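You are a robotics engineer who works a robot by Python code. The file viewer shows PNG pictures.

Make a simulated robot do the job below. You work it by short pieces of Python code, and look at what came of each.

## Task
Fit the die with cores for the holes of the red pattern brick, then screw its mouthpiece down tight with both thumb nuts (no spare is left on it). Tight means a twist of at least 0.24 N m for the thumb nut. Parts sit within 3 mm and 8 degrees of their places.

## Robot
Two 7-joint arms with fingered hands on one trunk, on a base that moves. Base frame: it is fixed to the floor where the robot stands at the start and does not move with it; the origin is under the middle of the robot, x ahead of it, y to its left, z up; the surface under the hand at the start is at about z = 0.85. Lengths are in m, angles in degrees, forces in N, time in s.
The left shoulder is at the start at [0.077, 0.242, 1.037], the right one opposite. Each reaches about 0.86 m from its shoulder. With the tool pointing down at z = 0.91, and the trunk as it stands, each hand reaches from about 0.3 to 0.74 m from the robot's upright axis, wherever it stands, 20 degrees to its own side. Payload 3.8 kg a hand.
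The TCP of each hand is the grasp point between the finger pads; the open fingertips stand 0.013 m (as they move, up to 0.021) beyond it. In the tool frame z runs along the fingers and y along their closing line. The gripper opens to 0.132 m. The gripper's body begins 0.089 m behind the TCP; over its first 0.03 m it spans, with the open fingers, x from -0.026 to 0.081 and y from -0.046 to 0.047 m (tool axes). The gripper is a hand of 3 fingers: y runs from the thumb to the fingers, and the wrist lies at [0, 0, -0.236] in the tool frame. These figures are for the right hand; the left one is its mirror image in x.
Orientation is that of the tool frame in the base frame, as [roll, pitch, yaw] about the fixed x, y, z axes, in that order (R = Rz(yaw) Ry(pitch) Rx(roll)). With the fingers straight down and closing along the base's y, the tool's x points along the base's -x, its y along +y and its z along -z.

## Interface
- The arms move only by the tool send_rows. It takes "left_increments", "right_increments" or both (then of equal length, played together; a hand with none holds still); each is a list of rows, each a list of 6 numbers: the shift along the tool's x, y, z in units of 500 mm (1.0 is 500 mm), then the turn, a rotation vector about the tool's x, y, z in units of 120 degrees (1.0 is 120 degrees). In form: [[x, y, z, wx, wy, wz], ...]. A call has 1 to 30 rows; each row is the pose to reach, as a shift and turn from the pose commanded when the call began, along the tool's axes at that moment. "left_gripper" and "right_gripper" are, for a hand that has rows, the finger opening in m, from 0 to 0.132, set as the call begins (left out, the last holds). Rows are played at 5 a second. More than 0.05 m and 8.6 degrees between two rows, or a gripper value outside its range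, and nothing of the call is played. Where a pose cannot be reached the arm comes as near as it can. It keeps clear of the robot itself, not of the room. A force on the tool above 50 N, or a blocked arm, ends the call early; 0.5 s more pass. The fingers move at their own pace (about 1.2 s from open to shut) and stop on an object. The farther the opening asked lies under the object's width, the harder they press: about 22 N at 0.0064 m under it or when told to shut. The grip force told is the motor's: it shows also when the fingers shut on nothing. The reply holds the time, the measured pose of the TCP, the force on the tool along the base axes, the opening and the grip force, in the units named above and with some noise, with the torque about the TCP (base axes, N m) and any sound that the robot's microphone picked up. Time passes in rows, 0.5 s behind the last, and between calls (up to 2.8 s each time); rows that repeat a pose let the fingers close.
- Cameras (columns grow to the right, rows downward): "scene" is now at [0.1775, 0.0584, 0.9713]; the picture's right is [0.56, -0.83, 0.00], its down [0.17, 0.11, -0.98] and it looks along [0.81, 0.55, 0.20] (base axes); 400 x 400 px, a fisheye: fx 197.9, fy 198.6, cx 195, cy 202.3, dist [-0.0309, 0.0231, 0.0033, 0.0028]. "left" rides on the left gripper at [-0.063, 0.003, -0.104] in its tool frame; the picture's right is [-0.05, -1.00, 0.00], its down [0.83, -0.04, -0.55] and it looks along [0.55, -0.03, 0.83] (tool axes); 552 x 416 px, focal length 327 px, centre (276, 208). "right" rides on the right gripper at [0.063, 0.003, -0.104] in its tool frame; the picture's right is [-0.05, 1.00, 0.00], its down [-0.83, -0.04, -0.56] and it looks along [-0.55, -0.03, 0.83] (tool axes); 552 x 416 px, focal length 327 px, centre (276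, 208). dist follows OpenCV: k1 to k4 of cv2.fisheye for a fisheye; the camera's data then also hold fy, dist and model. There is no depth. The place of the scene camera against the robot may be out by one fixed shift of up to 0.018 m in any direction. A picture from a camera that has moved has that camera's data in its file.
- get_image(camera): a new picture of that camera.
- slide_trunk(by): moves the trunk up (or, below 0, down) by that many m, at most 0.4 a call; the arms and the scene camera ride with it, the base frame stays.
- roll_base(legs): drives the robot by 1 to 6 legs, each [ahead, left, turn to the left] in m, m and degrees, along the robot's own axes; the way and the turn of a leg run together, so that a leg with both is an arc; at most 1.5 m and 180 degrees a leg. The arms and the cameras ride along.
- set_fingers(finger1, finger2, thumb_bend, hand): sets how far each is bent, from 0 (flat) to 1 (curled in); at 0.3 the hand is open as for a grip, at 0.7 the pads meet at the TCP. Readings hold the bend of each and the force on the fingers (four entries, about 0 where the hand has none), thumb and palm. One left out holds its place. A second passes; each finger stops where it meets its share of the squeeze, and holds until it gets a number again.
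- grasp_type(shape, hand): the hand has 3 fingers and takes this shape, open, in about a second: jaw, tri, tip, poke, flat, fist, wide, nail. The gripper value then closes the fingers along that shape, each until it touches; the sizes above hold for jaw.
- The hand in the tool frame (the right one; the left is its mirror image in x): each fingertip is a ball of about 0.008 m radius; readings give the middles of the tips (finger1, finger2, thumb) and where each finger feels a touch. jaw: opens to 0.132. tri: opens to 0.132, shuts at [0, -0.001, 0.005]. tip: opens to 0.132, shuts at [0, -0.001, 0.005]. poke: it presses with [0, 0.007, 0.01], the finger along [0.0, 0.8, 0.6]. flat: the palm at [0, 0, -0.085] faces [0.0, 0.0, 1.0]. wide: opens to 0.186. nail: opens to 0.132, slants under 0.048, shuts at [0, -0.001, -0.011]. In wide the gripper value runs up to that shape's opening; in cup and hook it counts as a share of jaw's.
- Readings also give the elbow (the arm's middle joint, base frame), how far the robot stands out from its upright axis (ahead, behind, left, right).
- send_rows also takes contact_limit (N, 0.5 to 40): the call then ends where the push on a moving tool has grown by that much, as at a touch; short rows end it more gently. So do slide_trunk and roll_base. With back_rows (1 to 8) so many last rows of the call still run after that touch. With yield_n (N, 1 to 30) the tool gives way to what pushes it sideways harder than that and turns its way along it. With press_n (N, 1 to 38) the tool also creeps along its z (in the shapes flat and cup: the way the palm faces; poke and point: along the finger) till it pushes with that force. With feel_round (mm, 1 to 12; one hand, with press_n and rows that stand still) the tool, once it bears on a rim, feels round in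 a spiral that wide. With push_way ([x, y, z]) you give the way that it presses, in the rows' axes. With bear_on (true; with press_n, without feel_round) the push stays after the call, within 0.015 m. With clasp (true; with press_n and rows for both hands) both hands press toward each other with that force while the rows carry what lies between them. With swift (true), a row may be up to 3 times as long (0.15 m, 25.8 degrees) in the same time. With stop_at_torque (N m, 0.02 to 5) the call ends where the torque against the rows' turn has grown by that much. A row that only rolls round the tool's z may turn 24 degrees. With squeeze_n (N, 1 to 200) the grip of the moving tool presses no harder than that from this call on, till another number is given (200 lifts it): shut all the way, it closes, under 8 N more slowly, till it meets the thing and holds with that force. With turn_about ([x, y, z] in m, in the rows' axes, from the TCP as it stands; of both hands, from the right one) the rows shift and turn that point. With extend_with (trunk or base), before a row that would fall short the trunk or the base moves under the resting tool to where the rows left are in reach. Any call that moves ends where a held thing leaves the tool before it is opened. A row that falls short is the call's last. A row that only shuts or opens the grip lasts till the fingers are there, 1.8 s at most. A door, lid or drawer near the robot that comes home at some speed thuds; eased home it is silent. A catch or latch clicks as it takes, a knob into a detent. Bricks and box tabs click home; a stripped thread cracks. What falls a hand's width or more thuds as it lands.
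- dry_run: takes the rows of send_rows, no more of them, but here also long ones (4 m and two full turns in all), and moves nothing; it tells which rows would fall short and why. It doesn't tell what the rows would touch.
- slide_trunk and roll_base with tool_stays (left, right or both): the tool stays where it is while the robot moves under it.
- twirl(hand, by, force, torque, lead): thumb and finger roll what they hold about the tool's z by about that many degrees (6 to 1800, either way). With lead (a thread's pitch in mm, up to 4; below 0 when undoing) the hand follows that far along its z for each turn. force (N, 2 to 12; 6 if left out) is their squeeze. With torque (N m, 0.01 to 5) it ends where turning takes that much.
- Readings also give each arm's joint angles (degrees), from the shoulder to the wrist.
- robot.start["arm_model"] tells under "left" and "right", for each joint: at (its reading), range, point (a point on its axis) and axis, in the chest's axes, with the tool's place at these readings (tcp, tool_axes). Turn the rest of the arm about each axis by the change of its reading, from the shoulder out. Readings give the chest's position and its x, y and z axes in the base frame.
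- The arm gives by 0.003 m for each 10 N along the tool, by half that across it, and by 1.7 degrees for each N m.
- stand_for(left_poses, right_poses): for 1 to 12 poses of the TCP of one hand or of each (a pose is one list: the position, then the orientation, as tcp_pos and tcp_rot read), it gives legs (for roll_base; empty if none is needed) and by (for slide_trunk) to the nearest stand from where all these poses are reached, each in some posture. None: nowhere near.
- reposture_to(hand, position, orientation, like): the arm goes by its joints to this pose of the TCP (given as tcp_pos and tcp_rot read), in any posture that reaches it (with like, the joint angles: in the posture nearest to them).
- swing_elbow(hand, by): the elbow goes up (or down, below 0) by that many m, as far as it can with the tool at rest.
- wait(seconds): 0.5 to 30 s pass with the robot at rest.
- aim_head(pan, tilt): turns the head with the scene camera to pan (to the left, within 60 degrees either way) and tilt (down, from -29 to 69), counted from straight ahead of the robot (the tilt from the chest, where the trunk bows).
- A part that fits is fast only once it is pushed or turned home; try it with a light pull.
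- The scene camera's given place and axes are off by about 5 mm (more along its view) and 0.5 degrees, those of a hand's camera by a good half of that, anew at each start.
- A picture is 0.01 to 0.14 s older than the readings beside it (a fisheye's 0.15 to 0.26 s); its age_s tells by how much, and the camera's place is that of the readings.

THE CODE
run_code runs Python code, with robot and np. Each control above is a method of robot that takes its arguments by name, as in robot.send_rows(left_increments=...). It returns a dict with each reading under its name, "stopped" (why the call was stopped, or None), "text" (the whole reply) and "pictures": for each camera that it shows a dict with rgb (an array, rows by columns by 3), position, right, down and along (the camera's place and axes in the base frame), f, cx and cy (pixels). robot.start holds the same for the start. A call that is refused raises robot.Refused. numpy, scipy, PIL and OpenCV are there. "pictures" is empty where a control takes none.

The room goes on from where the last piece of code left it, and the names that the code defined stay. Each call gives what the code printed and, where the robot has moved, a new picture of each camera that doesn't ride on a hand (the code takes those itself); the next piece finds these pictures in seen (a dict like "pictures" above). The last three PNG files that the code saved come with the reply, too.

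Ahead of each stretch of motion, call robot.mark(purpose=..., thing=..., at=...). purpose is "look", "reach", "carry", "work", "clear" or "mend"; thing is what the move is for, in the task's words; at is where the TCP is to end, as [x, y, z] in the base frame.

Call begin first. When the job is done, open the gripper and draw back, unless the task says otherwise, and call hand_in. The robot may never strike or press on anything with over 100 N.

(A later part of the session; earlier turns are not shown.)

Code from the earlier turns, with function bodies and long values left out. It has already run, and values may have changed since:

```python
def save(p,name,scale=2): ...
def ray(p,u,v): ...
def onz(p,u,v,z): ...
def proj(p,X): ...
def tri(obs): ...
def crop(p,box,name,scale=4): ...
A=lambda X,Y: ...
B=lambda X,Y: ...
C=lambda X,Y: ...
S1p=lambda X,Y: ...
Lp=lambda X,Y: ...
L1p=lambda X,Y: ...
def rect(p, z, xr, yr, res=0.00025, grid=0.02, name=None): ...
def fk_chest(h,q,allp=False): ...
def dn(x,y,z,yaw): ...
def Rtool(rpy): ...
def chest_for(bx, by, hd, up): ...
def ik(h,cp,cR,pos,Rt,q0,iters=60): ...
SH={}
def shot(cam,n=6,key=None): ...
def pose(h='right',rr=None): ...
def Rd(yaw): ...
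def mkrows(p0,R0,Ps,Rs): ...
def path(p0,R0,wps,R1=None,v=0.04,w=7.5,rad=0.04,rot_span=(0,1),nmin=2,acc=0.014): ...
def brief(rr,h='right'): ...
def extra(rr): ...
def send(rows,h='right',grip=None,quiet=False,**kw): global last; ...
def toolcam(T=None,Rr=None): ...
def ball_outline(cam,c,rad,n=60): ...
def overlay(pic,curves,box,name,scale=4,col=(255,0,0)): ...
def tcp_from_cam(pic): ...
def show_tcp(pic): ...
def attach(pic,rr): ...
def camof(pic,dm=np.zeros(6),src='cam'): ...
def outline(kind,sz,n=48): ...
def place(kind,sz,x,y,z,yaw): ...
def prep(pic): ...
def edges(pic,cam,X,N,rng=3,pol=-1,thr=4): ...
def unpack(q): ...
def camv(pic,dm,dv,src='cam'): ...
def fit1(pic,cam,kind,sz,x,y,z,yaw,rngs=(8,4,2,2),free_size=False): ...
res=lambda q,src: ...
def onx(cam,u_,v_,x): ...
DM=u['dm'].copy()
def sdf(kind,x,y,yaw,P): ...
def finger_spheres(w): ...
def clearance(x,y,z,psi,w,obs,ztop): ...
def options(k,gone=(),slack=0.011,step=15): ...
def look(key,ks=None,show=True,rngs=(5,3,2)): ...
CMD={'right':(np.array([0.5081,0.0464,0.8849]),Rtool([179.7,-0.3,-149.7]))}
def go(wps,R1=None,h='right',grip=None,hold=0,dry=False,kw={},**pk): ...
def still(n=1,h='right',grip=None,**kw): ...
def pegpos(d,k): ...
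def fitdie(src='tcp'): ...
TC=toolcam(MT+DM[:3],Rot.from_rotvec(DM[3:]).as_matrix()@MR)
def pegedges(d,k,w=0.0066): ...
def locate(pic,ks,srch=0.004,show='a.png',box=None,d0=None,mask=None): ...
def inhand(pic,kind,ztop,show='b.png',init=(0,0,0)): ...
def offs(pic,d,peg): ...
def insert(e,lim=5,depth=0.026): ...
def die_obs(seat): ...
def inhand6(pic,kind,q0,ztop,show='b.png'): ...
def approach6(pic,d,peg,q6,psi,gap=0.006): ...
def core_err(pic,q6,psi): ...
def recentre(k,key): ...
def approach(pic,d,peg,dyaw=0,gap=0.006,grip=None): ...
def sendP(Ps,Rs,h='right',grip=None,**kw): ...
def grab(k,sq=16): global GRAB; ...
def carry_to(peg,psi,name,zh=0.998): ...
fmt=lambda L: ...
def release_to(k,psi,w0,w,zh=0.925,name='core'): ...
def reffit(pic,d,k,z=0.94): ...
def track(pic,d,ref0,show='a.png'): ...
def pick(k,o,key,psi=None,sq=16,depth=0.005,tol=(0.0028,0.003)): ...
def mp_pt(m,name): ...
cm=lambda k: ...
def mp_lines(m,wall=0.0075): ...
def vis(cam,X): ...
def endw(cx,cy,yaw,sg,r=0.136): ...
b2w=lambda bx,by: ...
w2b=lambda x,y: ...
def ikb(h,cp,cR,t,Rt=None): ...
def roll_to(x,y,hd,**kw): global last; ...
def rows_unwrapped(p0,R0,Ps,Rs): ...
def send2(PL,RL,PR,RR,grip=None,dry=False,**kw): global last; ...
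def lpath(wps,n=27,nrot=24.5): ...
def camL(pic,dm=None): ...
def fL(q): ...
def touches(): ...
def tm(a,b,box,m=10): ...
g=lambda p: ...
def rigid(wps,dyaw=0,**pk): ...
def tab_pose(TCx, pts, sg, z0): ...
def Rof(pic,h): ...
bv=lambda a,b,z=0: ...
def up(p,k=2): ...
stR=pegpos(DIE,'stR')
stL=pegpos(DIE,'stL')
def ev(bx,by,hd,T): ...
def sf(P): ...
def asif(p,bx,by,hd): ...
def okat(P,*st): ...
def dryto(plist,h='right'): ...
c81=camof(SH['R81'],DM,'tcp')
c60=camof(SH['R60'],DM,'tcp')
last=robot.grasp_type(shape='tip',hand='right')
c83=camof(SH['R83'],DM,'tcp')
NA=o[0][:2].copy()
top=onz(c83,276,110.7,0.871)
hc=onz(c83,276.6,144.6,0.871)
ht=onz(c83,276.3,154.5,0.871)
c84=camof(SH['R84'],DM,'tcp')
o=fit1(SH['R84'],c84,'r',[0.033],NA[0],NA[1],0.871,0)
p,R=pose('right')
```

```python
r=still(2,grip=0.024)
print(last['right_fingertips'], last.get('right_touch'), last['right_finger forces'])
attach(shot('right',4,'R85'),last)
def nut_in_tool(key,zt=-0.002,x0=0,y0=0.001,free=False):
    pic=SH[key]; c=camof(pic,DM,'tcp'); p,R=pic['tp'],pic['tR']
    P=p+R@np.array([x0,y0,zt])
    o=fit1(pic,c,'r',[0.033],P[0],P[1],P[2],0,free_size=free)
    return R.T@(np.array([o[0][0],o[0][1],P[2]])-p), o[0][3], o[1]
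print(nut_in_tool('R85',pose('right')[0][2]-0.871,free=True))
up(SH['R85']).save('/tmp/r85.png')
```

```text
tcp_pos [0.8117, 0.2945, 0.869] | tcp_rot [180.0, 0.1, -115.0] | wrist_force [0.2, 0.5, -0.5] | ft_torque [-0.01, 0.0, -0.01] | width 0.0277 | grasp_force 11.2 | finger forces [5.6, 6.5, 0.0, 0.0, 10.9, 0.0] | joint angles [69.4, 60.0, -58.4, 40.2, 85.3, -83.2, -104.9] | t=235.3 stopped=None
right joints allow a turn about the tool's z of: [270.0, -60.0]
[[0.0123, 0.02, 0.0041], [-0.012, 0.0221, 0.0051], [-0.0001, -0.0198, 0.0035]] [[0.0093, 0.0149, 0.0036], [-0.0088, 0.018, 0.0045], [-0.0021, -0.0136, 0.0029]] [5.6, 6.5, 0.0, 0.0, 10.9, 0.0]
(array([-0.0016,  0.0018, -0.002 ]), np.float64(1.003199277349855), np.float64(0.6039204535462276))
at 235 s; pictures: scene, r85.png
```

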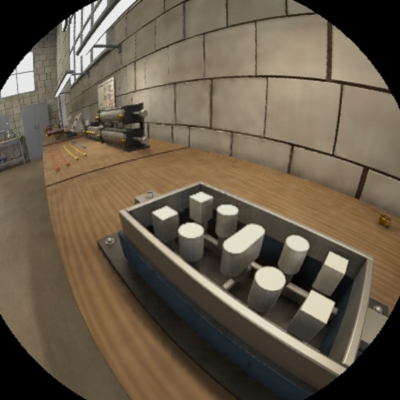

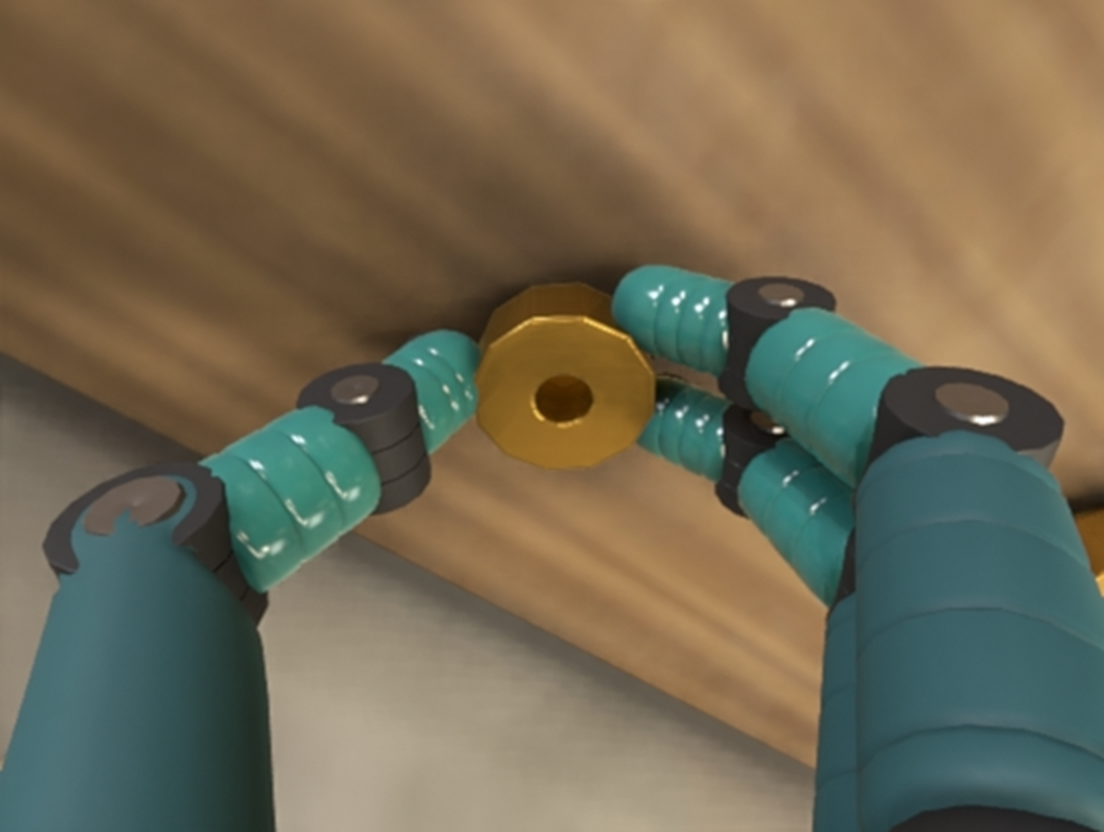

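```python
NT=np.array([-0.0016,0.0018,-0.002])
Rs=Rd(293.45)
tgt=np.array([stR[0],stR[1],0.995])-Rs@np.array([NT[0],NT[1],0]); print(tgt)
p0=CMD['right'][0]
W=[p0+[0,0,0.06],[0.62,0.28,0.99],tgt]
o=go(W,Rs,dry=True,v=0.045,rot_span=(0.15,0.95))
cs=np.array(SH['S82']['position']); print(cs)
for s in (stR,stL):
    d=s-cs; print(np.degrees(np.arctan2(d[1],d[0]))-56.6, np.degrees(np.arctan2(-d[2],np.hypot(d[0],d[1]))))
print(SH['S82']['along'])
```

```text
[0.3417 0.2687 0.995 ]
15 every row is in reach
right fingertips at the last pose, as now bent (base frame): [[0.329, 0.249, 0.991], [0.317, 0.27, 0.99], [0.361, 0.276, 0.992]]
[0.17   0.3079 1.0561]
-69.37157689731545 36.3097751746324
29.102702160421025 22.98071716474739
[ 0.2924  0.8332 -0.4693]
at 235 s; pictures: scene
```

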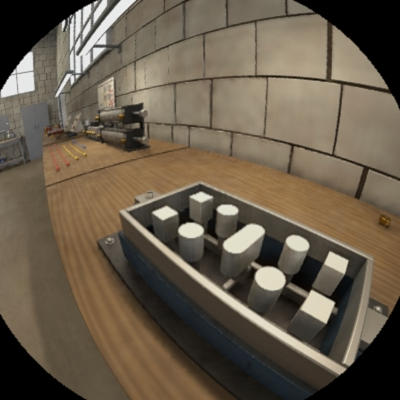

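```python
robot.mark(purpose="carry",thing="thumb nut",at=[0.3417,0.2687,0.945])
r=go(W,Rs,v=0.045,rot_span=(0.15,0.95))
print(last['right_fingertips'], last.get('right_touch'), last['right_finger forces'])
attach(shot('right',6,'R86'),last); shot('scene',4,'S86')
print(nut_in_tool('R86',-0.002,free=True))
up(SH['R86']).save('/tmp/r86.png')
```

```text
tcp_pos [0.3432, 0.2668, 0.9946] | tcp_rot [179.9, 0.0, -66.6] | wrist_force [0.5, 0.2, -2.1] | ft_torque [0.0, 0.02, 0.01] | width 0.0261 | grasp_force 8.7 | finger forces [2.9, 5.0, 0.1, 0.0, 7.1, 0.1] | joint angles [81.6, 60.2, -56.9, 139.8, 97.0, -96.1, -49.7] | t=238.8 stopped=None
right joints allow a turn about the tool's z of: [220.0, -120.0]
[[0.0119, 0.0201, 0.0051], [-0.012, 0.0221, 0.0051], [-0.0001, -0.0198, 0.0035]] [[0.0089, 0.015, 0.0053], [-0.0099, 0.017, 0.0051], [-0.0015, -0.0141, 0.0035]] [2.9, 5.0, 0.1, 0.0, 7.1, 0.1]
(array([-0.0022,  0.0015, -0.002 ]), np.float64(1.0057426158414322), np.float64(0.6361431642250853))
at 239 s; pictures: scene, r86.png
```

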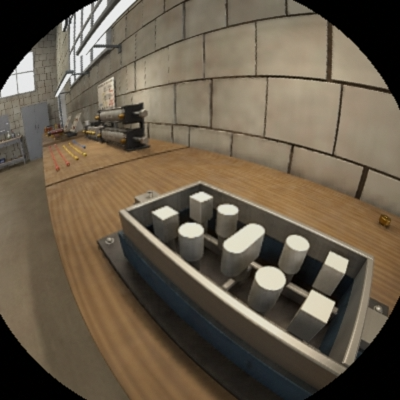

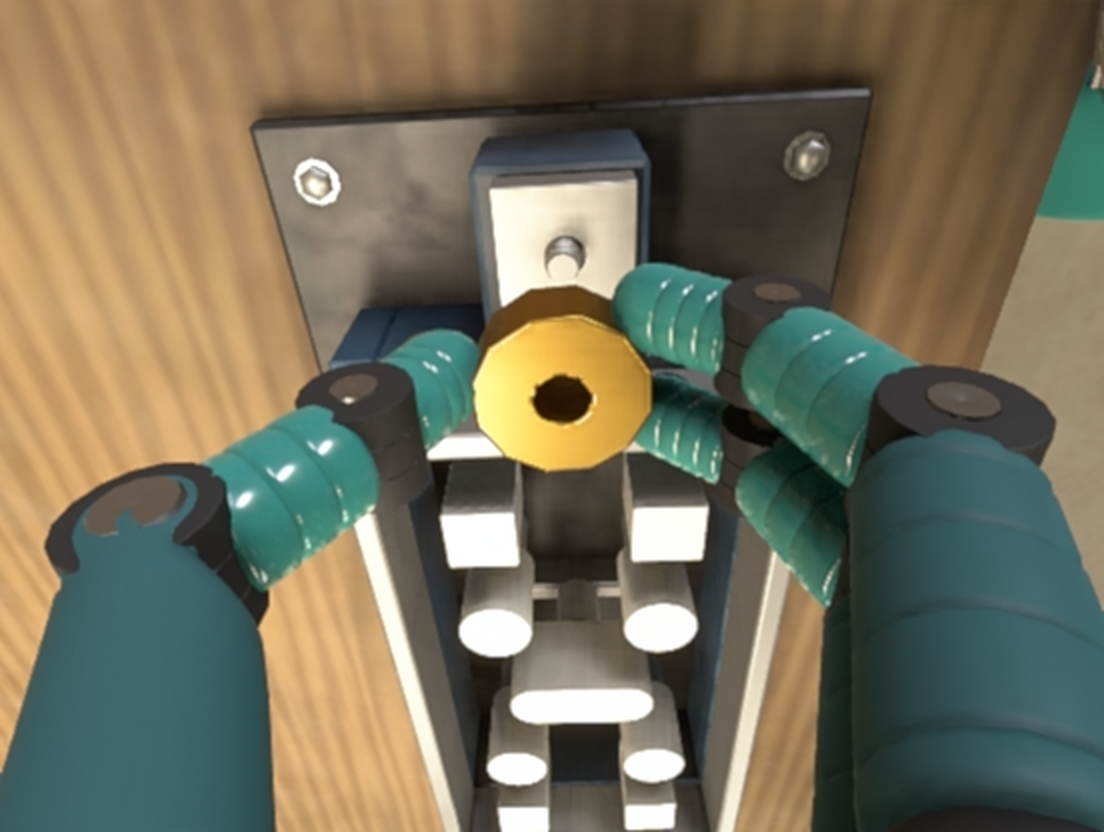

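```python
crop(SH['R86'],(232,78,332,158),'/tmp/a.png',scale=10)
crop(SH['R86'],(232,138,332,240),'/tmp/b.png',scale=9)
c86=camof(SH['R86'],DM,'tcp')
print(proj(c86,stR))
o=fit1(SH['R86'],c86,'r',[0.008],*onz(c86,281.7,132.2,0.9284)[:2],0.9284,0,rngs=(3,2,2),free_size=True); print(o[0],o[1])
```

```text
[[281.527  135.3515]]
[ 0.3398  0.2688 -0.      0.955 ] 0.23017905152440016
at 239 s; pictures: a.png, b.png
```

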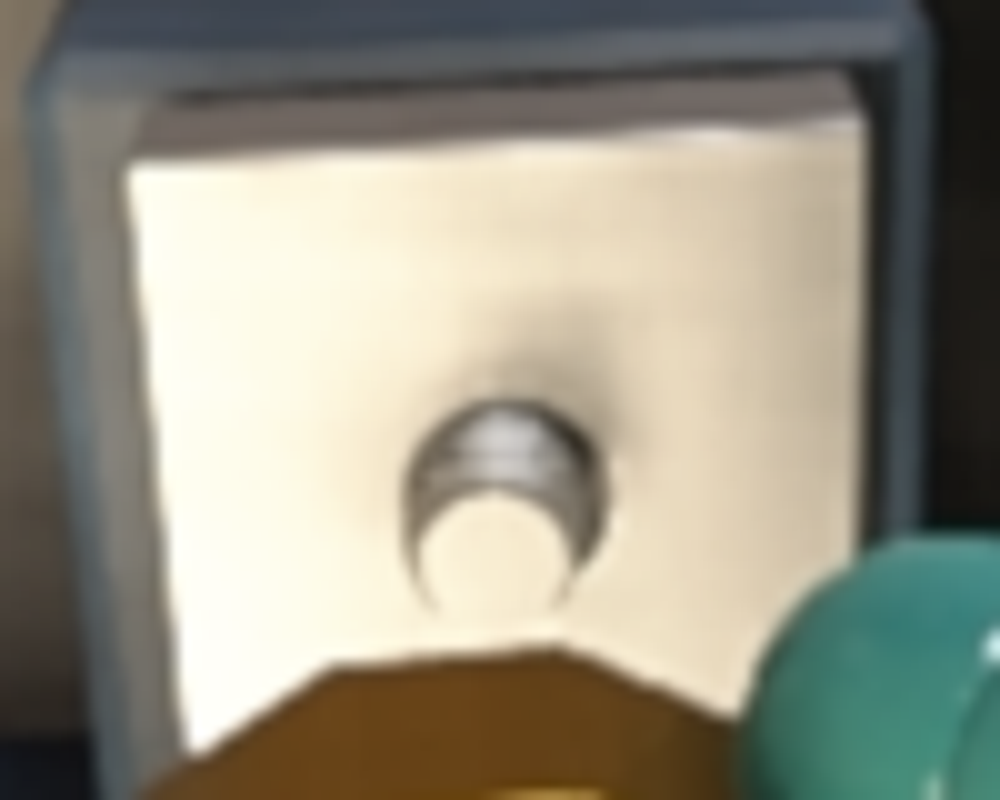

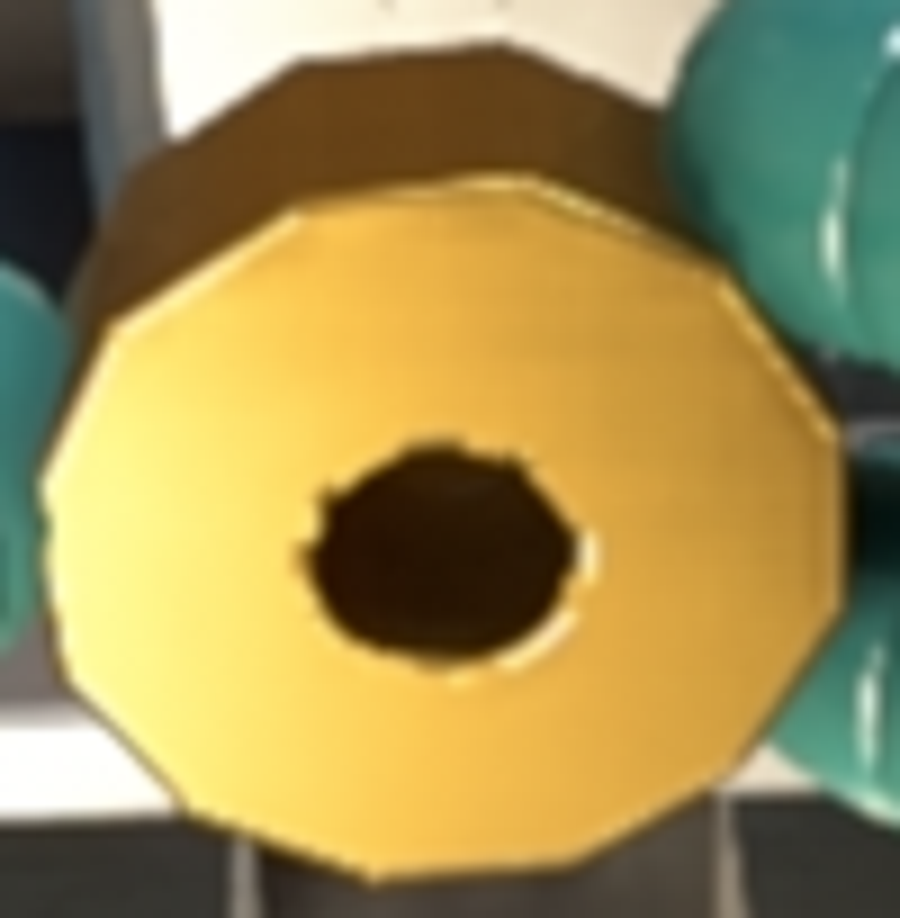

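```python
sRm=np.array([0.3398,0.2688,0.9284])
tcL=onz(c86,244.8-0.5,94.5-0.5,0.918); tcR=onz(c86,318.5-0.5,90.2-0.5,0.918); print(tcL,tcR,np.linalg.norm(tcL-tcR))
r=go([[0.3409,0.2691,0.951]],Rs,v=0.012,acc=0.006,kw=dict(contact_limit=4))
attach(shot('right',6,'R87'),last); c87=camof(SH['R87'],DM,'tcp')
print(nut_in_tool('R87',-0.002,free=True))
print('pred corners',proj(c87,tcL),proj(c87,tcR))
up(SH['R87']).save('/tmp/r87.png'); crop(SH['R87'],(217,80,347,170),'/tmp/a.png',scale=8)
```

```text
[0.365  0.2584 0.918 ] [0.3287 0.2425 0.918 ] 0.039631957263205404
tcp_pos [0.3412, 0.2678, 0.9525] | tcp_rot [179.8, 0.0, -66.6] | wrist_force [0.7, -0.1, -0.1] | ft_torque [0.01, 0.01, 0.02] | width 0.0262 | grasp_force 6.6 | finger forces [2.0, 3.2, 0.0, 0.0, 4.6, 0.0] | joint angles [76.7, 58.3, -61.3, 139.9, 88.5, -94.2, -49.9] | t=241.1 stopped=None
right joints allow a turn about the tool's z of: [220.0, -120.0]
(array([-0.002 ,  0.0015, -0.002 ]), np.float64(0.999304906002815), np.float64(0.5972050337132034))
pred corners [[232.5555 116.6057]] [[325.0747 111.3374]]
at 241 s; pictures: scene, r87.png, a.png
```

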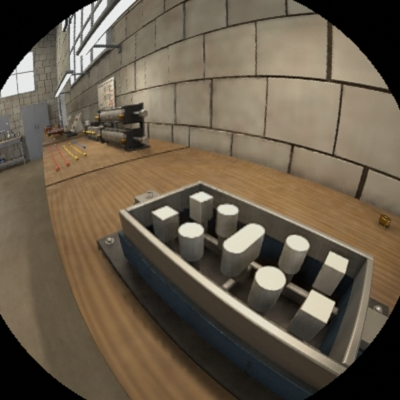

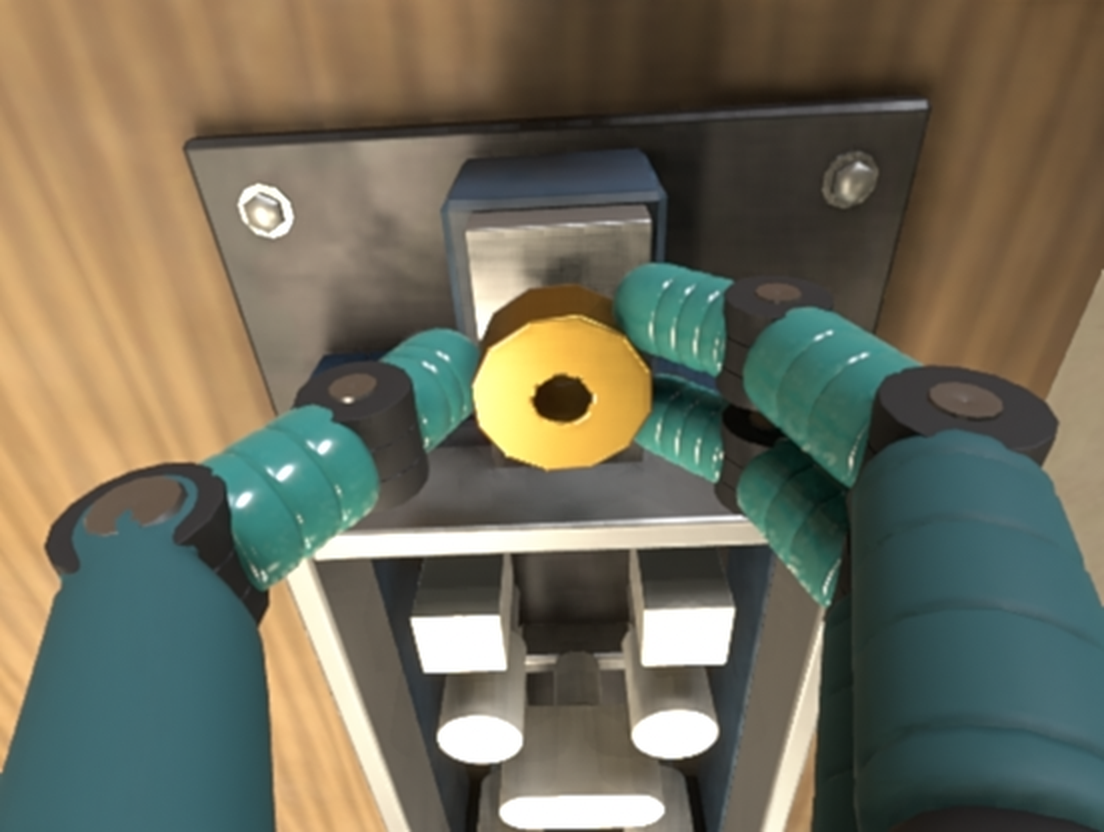

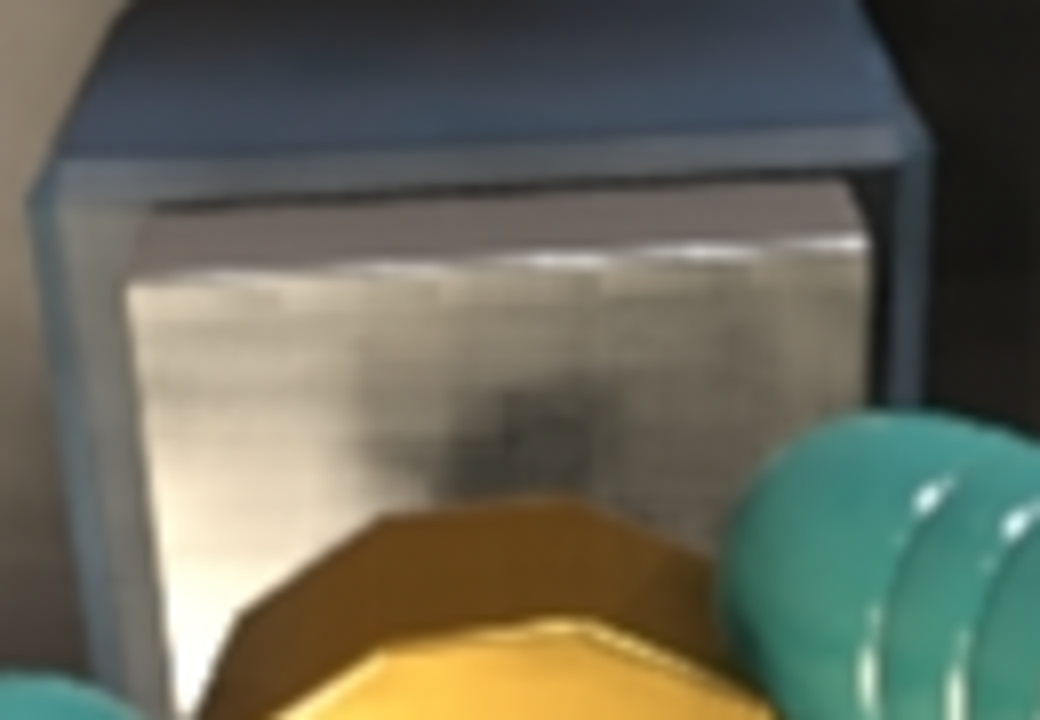

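```python
p0=CMD['right'][0].copy()
d=np.array([0.0011,-0.0008,0])
Ps=[p0+d*0.6,p0+d-[0,0,0.001]]+[p0+d-[0,0,0.001+0.0015*k] for k in range(1,9)]
r=sendP(np.array(Ps),np.array([Rs]*len(Ps)),grip=0.020,contact_limit=3.5)
print(last['right_fingertips'], last.get('right_touch'), last['right_finger forces'], CMD['right'][0])
print([l for l in last['text'].split('\n') if not l.startswith(('left','right_'))])
attach(shot('right',6,'R88'),last); c88=camof(SH['R88'],DM,'tcp')
print(nut_in_tool('R88',-0.002,free=True))
print('pred corners',proj(c88,tcL),proj(c88,tcR))
up(SH['R88']).save('/tmp/r88.png'); crop(SH['R88'],(217,80,347,170),'/tmp/a.png',scale=8)
```

```text
tcp_pos [0.3432, 0.2673, 0.9462] | tcp_rot [179.8, 0.0, -66.6] | wrist_force [0.2, -0.4, 0.6] | ft_torque [-0.02, 0.01, 0.02] | width 0.0248 | grasp_force 17.7 | finger forces [6.9, 10.2, 0.1, 0.0, 16.0, 0.1] | joint angles [75.9, 58.8, -61.7, 140.2, 87.6, -93.8, -50.4] | t=243.1 stopped=stopped in row 8 (right hand): the force on the tool changed by as much as was asked; the commanded pose now lies on the row's line, as far along as the tool got
right joints allow a turn about the tool's z of: [220.0, -120.0] stopped in row 8 (right hand): the force on the tool changed by as much as was asked; the commanded pose now lies on the row's line, as far along as the tool got
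[[0.0118, 0.0192, 0.0041], [-0.012, 0.0221, 0.0051], [0.0006, -0.019, 0.0044]] [[0.0094, 0.0137, 0.0037], [-0.0101, 0.0175, 0.0049], [-0.0019, -0.0145, 0.0038]] [6.9, 10.2, 0.1, 0.0, 16.0, 0.1] [0.342  0.2683 0.9462]
['clock: 243.1', "right joints allow a turn about the tool's z of: [220.0, -120.0]", 'trunk travel left (down, up): [-0.478, 0.004]', 'robot x, y, heading: [0.073, 0.1129, 56.6]', 'stands out: [0.351, 0.28, 0.618, 0.503]', 'chest position: [0.0668, 0.1017, 1.1809]', 'chest axes: [[0.5437, 0.8273, -0.1409], [-0.8357, 0.5492, 0.0001], [0.0774, 0.1177, 0.99]]', 'head pan, tilt: [14.0, 28.0]', "stopped in row 8 (right hand): the force on the tool changed by as much as was asked; the commanded pose now lies on the row's line, as far along as the tool got"]
(array([-0.0026,  0.0014, -0.002 ]), np.float64(1.0064733151284015), np.float64(0.5776377940557882))
pred corners [[235.077  124.1891]] [[330.7953 118.9154]]
at 243 s; pictures: scene, r88.png, a.png
```

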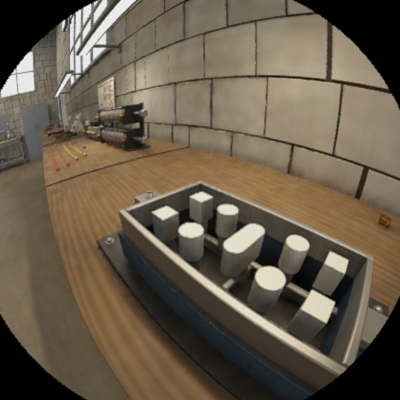

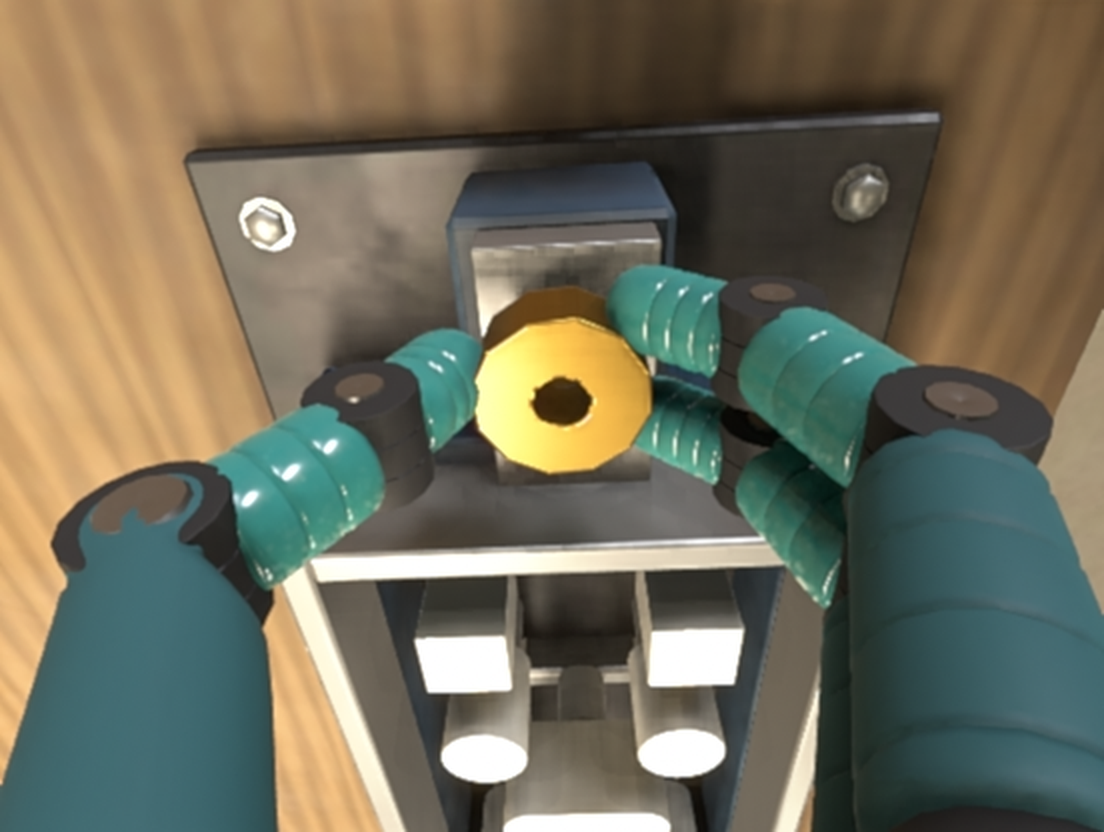

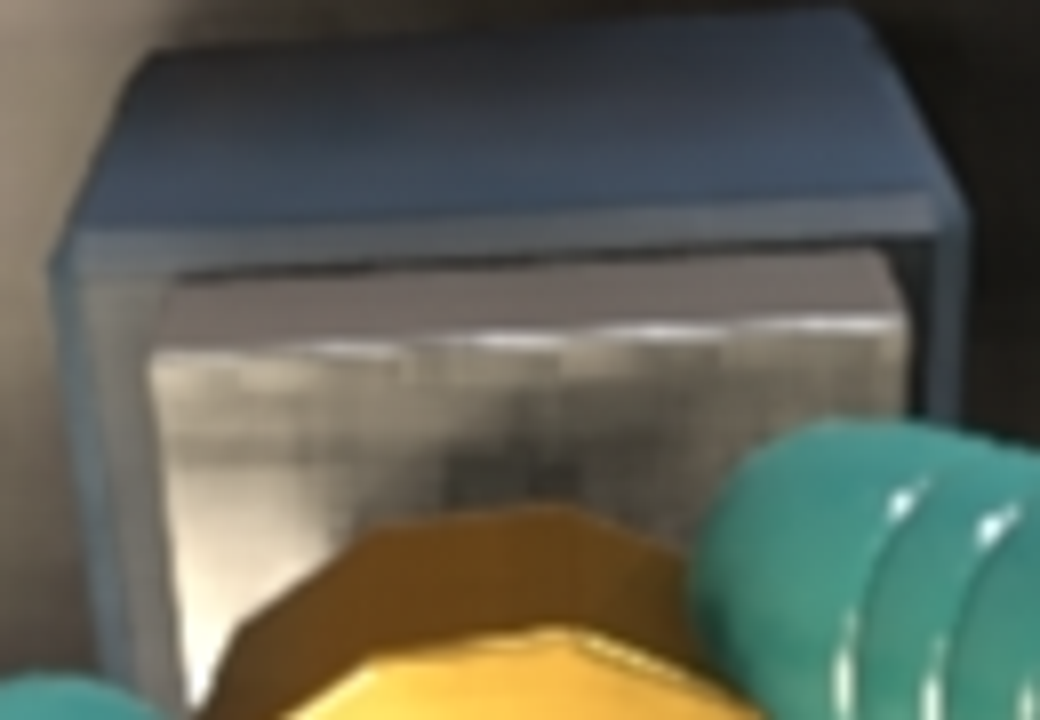

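```python
robot.mark(purpose="work",thing="thumb nut",at=[0.342,0.2675,0.937])
p0=CMD['right'][0].copy()
d=np.array([-0.0010,-0.0002,0])
Ps=[p0+d*0.5]+[p0+d]*5
r=sendP(np.array(Ps),np.array([Rs]*len(Ps)),press_n=4)
def rest(): print([l for l in last['text'].split('\n') if not l.startswith(('left','right_','trunk','robot x','stands','chest','head'))])
print(last['right_fingertips'], last.get('right_touch'), last['right_finger forces'], CMD['right'][0]); rest()
attach(shot('right',6,'R89'),last); c89=camof(SH['R89'],DM,'tcp')
n=nut_in_tool('R89',-0.002,free=True); print(n); p,R=pose('right'); print('nut world',p+R@n[0])
print('pred corners',proj(c89,tcL),proj(c89,tcR))
up(SH['R89']).save('/tmp/r89.png'); crop(SH['R89'],(217,80,347,170),'/tmp/a.png',scale=8)
```

```text
tcp_pos [0.3413, 0.2683, 0.9429] | tcp_rot [179.8, 0.0, -66.6] | wrist_force [0.2, 0.1, 3.4] | ft_torque [-0.01, 0.03, -0.04] | width 0.0247 | grasp_force 17.4 | finger forces [6.7, 10.2, 0.1, 0.0, 15.9, 0.1] | joint angles [75.5, 58.3, -62.2, 140.1, 86.8, -93.7, -50.2] | t=244.4 stopped=None
right joints allow a turn about the tool's z of: [220.0, -120.0]
[[0.0118, 0.0192, 0.0041], [-0.012, 0.0221, 0.0051], [-0.0003, -0.0201, 0.0042]] [[0.0095, 0.0143, 0.0044], [-0.0095, 0.0164, 0.0041], [-0.0016, -0.0137, 0.0041]] [6.7, 10.2, 0.1, 0.0, 15.9, 0.1] [0.341  0.2681 0.9429]
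['clock: 244.4', "right joints allow a turn about the tool's z of: [220.0, -120.0]"]
(array([-0.0028,  0.0013, -0.002 ]), np.float64(1.0100182601814276), np.float64(0.5958327963755418))
nut world [0.339  0.2703 0.9449]
pred corners [[230.3229 123.1849]] [[328.6788 117.5062]]
at 244 s; pictures: scene, r89.png, a.png
```

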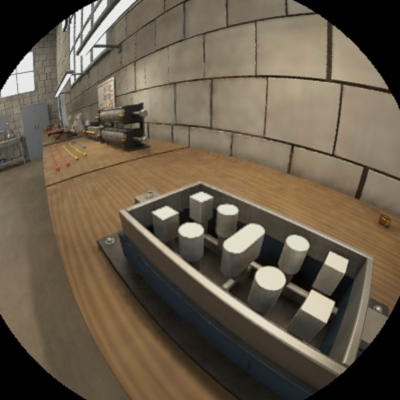

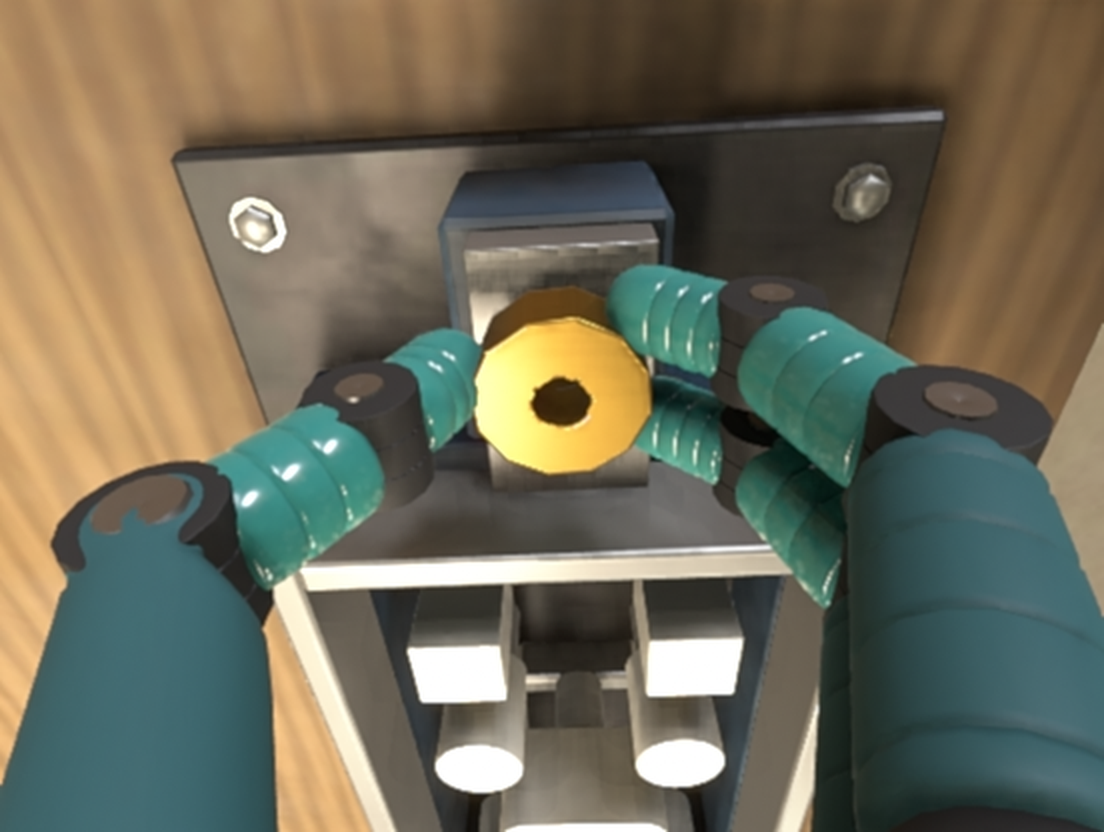

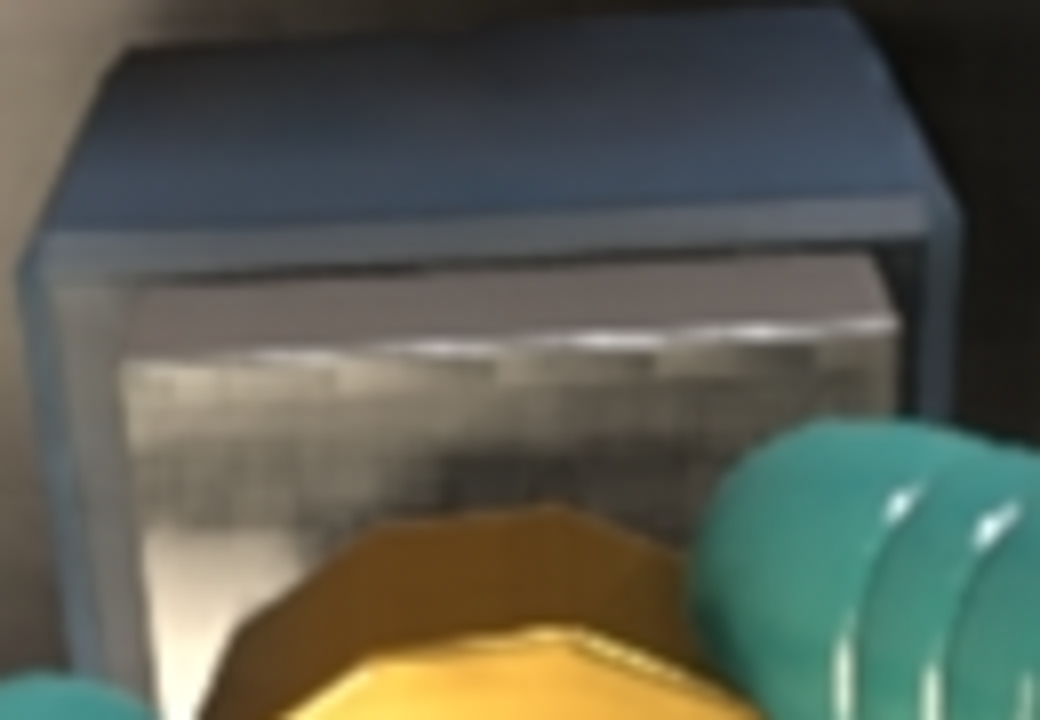

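```python
last=robot.twirl(hand='right',by=360,force=6,torque=0.3,lead=1.25)
print('\n'.join(l for l in last['text'].split('\n') if not l.startswith(('left','trunk','robot x','stands','chest','head'))))
attach(shot('right',6,'R90'),last); c90=camof(SH['R90'],DM,'tcp')
up(SH['R90']).save('/tmp/r90.png')
```

```text
clock: 263.2
right_tcp_pos: [0.3377, 0.2701, 0.9408]
right_tcp_rot: [-179.9, 0.1, 113.0]
right_wrist_force: [-0.2, 0.5, 0.6]
right_mean force: [-0.12, -0.03, -0.09]
right_ft_torque: [0.04, 0.01, -0.02]
right_width: 0.0358
right_grasp_force: 0.2
right_shape: tip
right_bend: [0.59, 0.59, 0.59]
right_finger forces: [0.1, 0.0, 0.0, 0.0, 0.0, 0.1]
right_fingertips: [[0.0121, 0.0261, 0.0047], [-0.0119, 0.0259, 0.005], [0.0001, -0.027, 0.0042]]
right_joint angles: [70.9, 54.7, -57.1, 139.5, 85.4, -99.0, 130.6]
right_elbow: [0.5882, 0.1138, 1.1328]
fingers rolled: 360.0
strokes: 3
at 263 s; pictures: scene, r90.png
```

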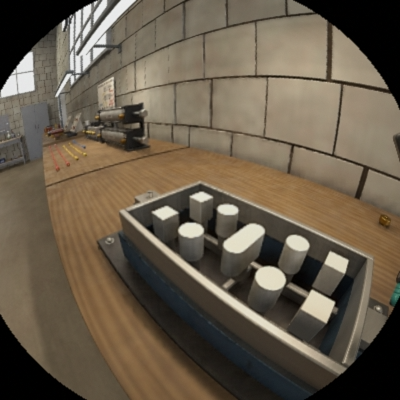

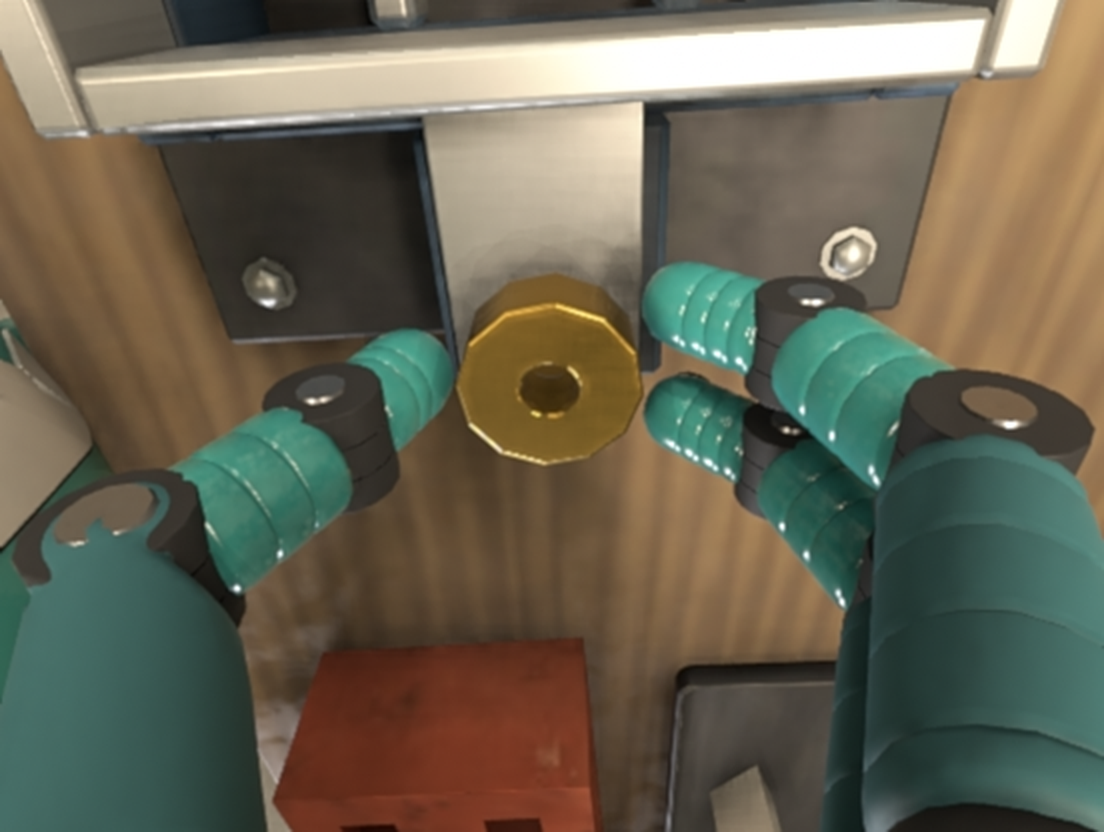

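```python
def nut_z(key,zt=-0.002,x0=0,y0=0.0):
    pic=SH[key]; c=camof(pic,DM,'tcp'); p,R=pic['tp'],pic['tR']
    P=p+R@np.array([x0,y0,zt])
    o=fit1(pic,c,'r',[0.033],P[0],P[1],P[2],0,free_size=True)
    s=o[0][3]; C=np.array(c['position']); Q=C+(np.array([o[0][0],o[0][1],P[2]])-C)/s
    return np.round(Q,4), np.round(R.T@(Q-p),4), round(float(o[1]),2)
for k in ['R84','R85','R86','R87','R88','R89','R90']: print(k,nut_z(k,x0=-0.002 if k!='R90' else 0,y0=0.0015 if k!='R90' else 0))
crop(SH['R90'],(217,125,337,245),'/tmp/a.png',scale=8)
```

```text
R84 (array([0.8106, 0.2958, 0.8718]), array([-0.001 ,  0.0016, -0.003 ]), 0.73)
R85 (array([0.8107, 0.2965, 0.8713]), array([-0.0014,  0.0018, -0.0023]), 0.6)
R86 (array([0.3411, 0.2678, 0.9972]), array([-0.0018,  0.0015, -0.0026]), 0.64)
R87 (array([0.339 , 0.2691, 0.9544]), array([-0.0021,  0.0015, -0.0019]), 0.6)
R88 (array([0.341 , 0.2688, 0.9489]), array([-0.0022,  0.0014, -0.0027]), 0.58)
R89 (array([0.3393, 0.2697, 0.9459]), array([-0.0021,  0.0013, -0.003 ]), 0.6)
R90 (array([0.3364, 0.2708, 0.9447]), array([ 0.0012, -0.0009, -0.0039]), 0.71)
at 263 s; pictures: a.png
```

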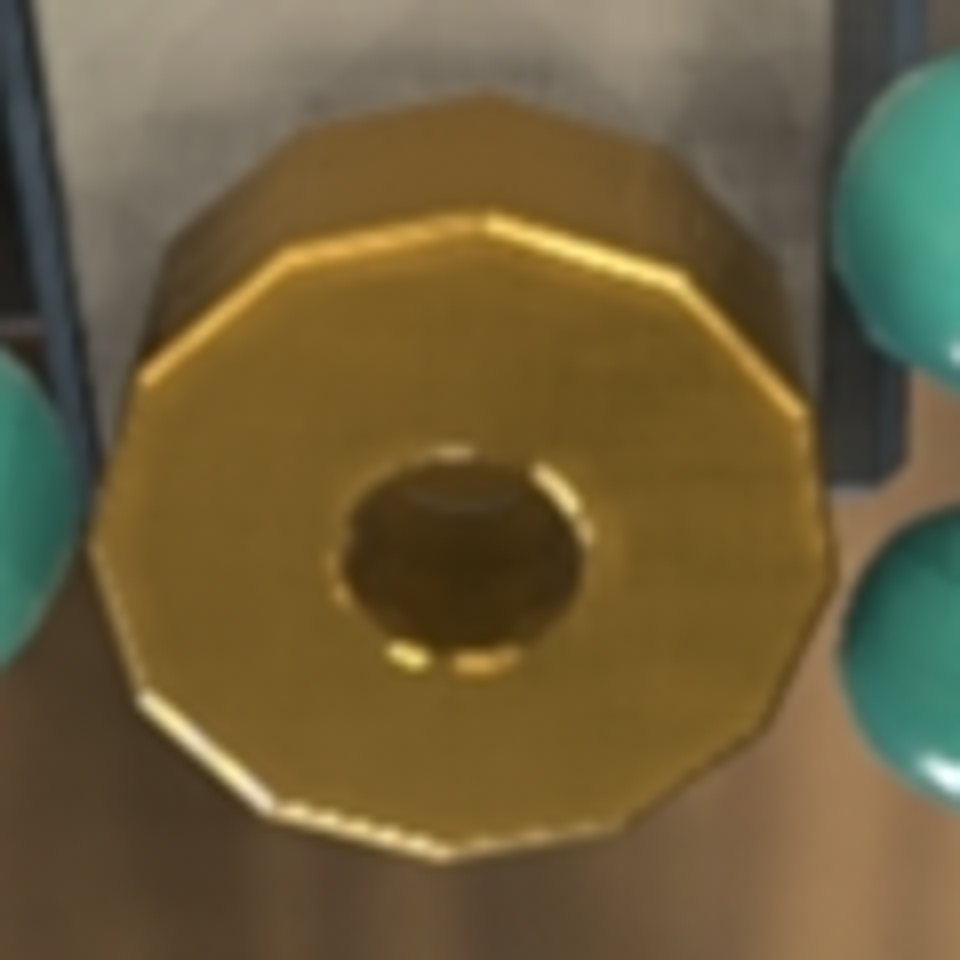

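```python
def tw(**k):
    global last
    last=robot.twirl(hand='right',**k)
    print('\n'.join(l for l in last['text'].split('\n') if not l.startswith(('left','trunk','robot x','stands','chest','head'))))
    CMD['right']=pose('right')
tw(by=1800,force=8,torque=0.32,lead=0.3)
attach(shot('right',6,'R91'),last); print(nut_z('R91',zt=0.0))
up(SH['R91']).save('/tmp/r91.png')
```

```text
clock: 331.4
right_tcp_pos: [0.3375, 0.2701, 0.9384]
right_tcp_rot: [-179.2, 0.0, 92.6]
right_wrist_force: [-0.5, -0.1, 0.6]
right_mean force: [0.16, 0.05, -0.98]
right_ft_torque: [-0.02, 0.0, -0.01]
right_width: 0.0351
right_grasp_force: 0.1
right_shape: tip
right_bend: [0.59, 0.59, 0.6]
right_finger forces: [0.0, 0.1, 0.1, 0.1, 0.0, 0.0]
right_fingertips: [[0.0121, 0.0261, 0.0047], [-0.0119, 0.0259, 0.005], [0.0001, -0.027, 0.0042]]
right_joint angles: [67.9, 54.0, -54.6, 139.3, 84.4, -100.5, 150.0]
right_elbow: [0.5863, 0.107, 1.1208]
fingers rolled: 1100.0
strokes: 7
(array([0.3365, 0.2717, 0.9419]), array([ 0.0016, -0.001 , -0.0035]), 0.67)
at 331 s; pictures: scene, r91.png
```

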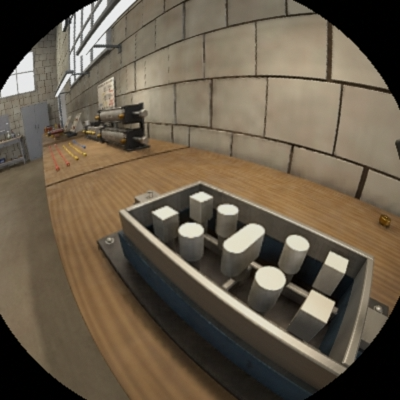

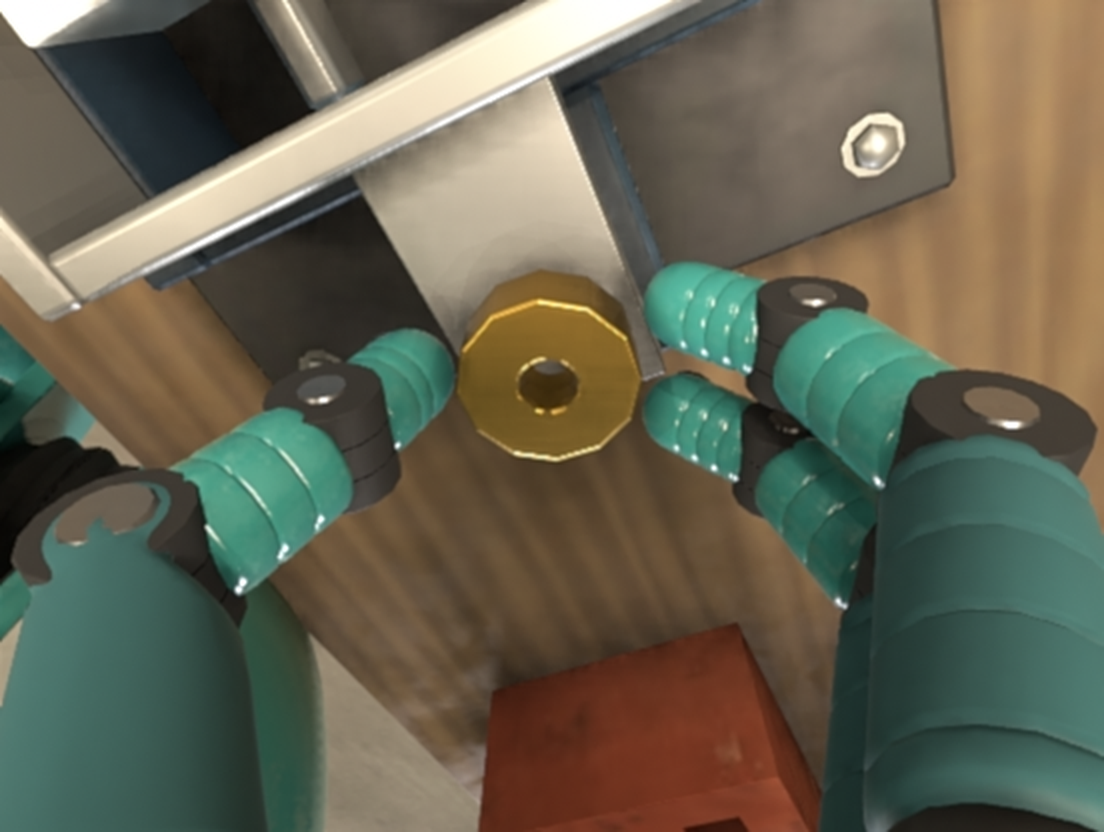

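```python
print(last['stopped'], [k for k in last.keys() if not k.startswith(('left','right'))])
print(last['text'][-300:])
def ray(c,u,v):
    d=np.array(c['along'])+np.array(c['right'])*(u-c['cx'])/c['f']+np.array(c['down'])*(v-c['cy'])/c['f']; return np.array(c['position']),d
def onx(u,v,x):
    C,d=ray(TC,u,v); return C+d*(x-C[0])/d[0]
for x in (0.019,0.021,0.023): print('finger1 knuckle',x,np.round(onx(405,146.5,x),4),'rim',np.round(onx(379,148,x),4),np.round(onx(433,149,x),4))
for x in (0.007,0.009,0.011): print('thumb knuckle',x,np.round(onx(160,194.5,x),4),'rim',np.round(onx(131.5,199,x),4),np.round(onx(190,190,x),4))
c91=camof(SH['R91'],DM,'tcp'); c90=camof(SH['R90'],DM,'tcp')
N=np.array([0.3365,0.2712])
for z in (0.938,0.940,0.942):
    a=onz(c90,250,51.5,z); b=onz(c90,250,26,z); print(z,'wall outer dist',np.round((a[:2]-N)@[-0.398,0.917],4),np.round((b[:2]-N)@[-0.398,0.917],4))
crop(SH['R90'],(0,0,552,110),'/tmp/a.png',scale=2); crop(SH['R91'],(217,125,337,245),'/tmp/b.png',scale=8)
```

```text
None ['stopped', 'text', 'clock', 'trunk travel left (down, up)', 'robot x, y, heading', 'stands out', 'chest position', 'chest axes', 'head pan, tilt', 'fingers rolled', 'strokes', 'pictures']
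(down, up): [-0.478, 0.004]
robot x, y, heading: [0.073, 0.1129, 56.6]
stands out: [0.356, 0.28, 0.618, 0.5]
chest position: [0.0668, 0.1018, 1.1809]
chest axes: [[0.5438, 0.8273, -0.1409], [-0.8357, 0.5492, 0.0], [0.0774, 0.1177, 0.99]]
head pan, tilt: [14.0, 28.0]
fingers rolled: 1100.0
strokes: 7
finger1 knuckle 0.019 [ 0.019   0.0416 -0.007 ] rim [ 0.019   0.0334 -0.0072] [ 0.019   0.0493 -0.0099]
finger1 knuckle 0.021 [ 0.021   0.0399 -0.0114] rim [ 0.021   0.032  -0.0116] [ 0.021   0.0472 -0.0142]
finger1 knuckle 0.023 [ 0.023   0.0381 -0.0159] rim [ 0.023   0.0306 -0.0161] [ 0.023   0.0451 -0.0185]
thumb knuckle 0.007 [ 0.007  -0.0393 -0.0098] rim [ 0.007  -0.0482 -0.0119] [ 0.007  -0.0295 -0.0076]
thumb knuckle 0.009 [ 0.009  -0.0377 -0.0131] rim [ 0.009  -0.0464 -0.0152] [ 0.009  -0.0283 -0.0111]
thumb knuckle 0.011 [ 0.011  -0.0362 -0.0165] rim [ 0.011  -0.0446 -0.0185] [ 0.011  -0.0272 -0.0146]
Traceback (most recent call last):
  File "code110", line 12, in <module>
    a=onz(c90,250,51.5,z); b=onz(c90,250,26,z); print(z,'wall outer dist',np.round((a[:2]-N)@[-0.398,0.917],4),np.round((b[:2]-N)@[-0.398,0.917],4))
  File "code2", line 17, in onz
    d=ray(p,u,v); o=np.array(p['position']); return o+d*(z-o[2])/d[2]
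                                                      ~^^~~~~~~~
TypeError: can't multiply sequence by non-int of type 'numpy.float64'
at 331 s; pictures: none, as the robot has not moved
```

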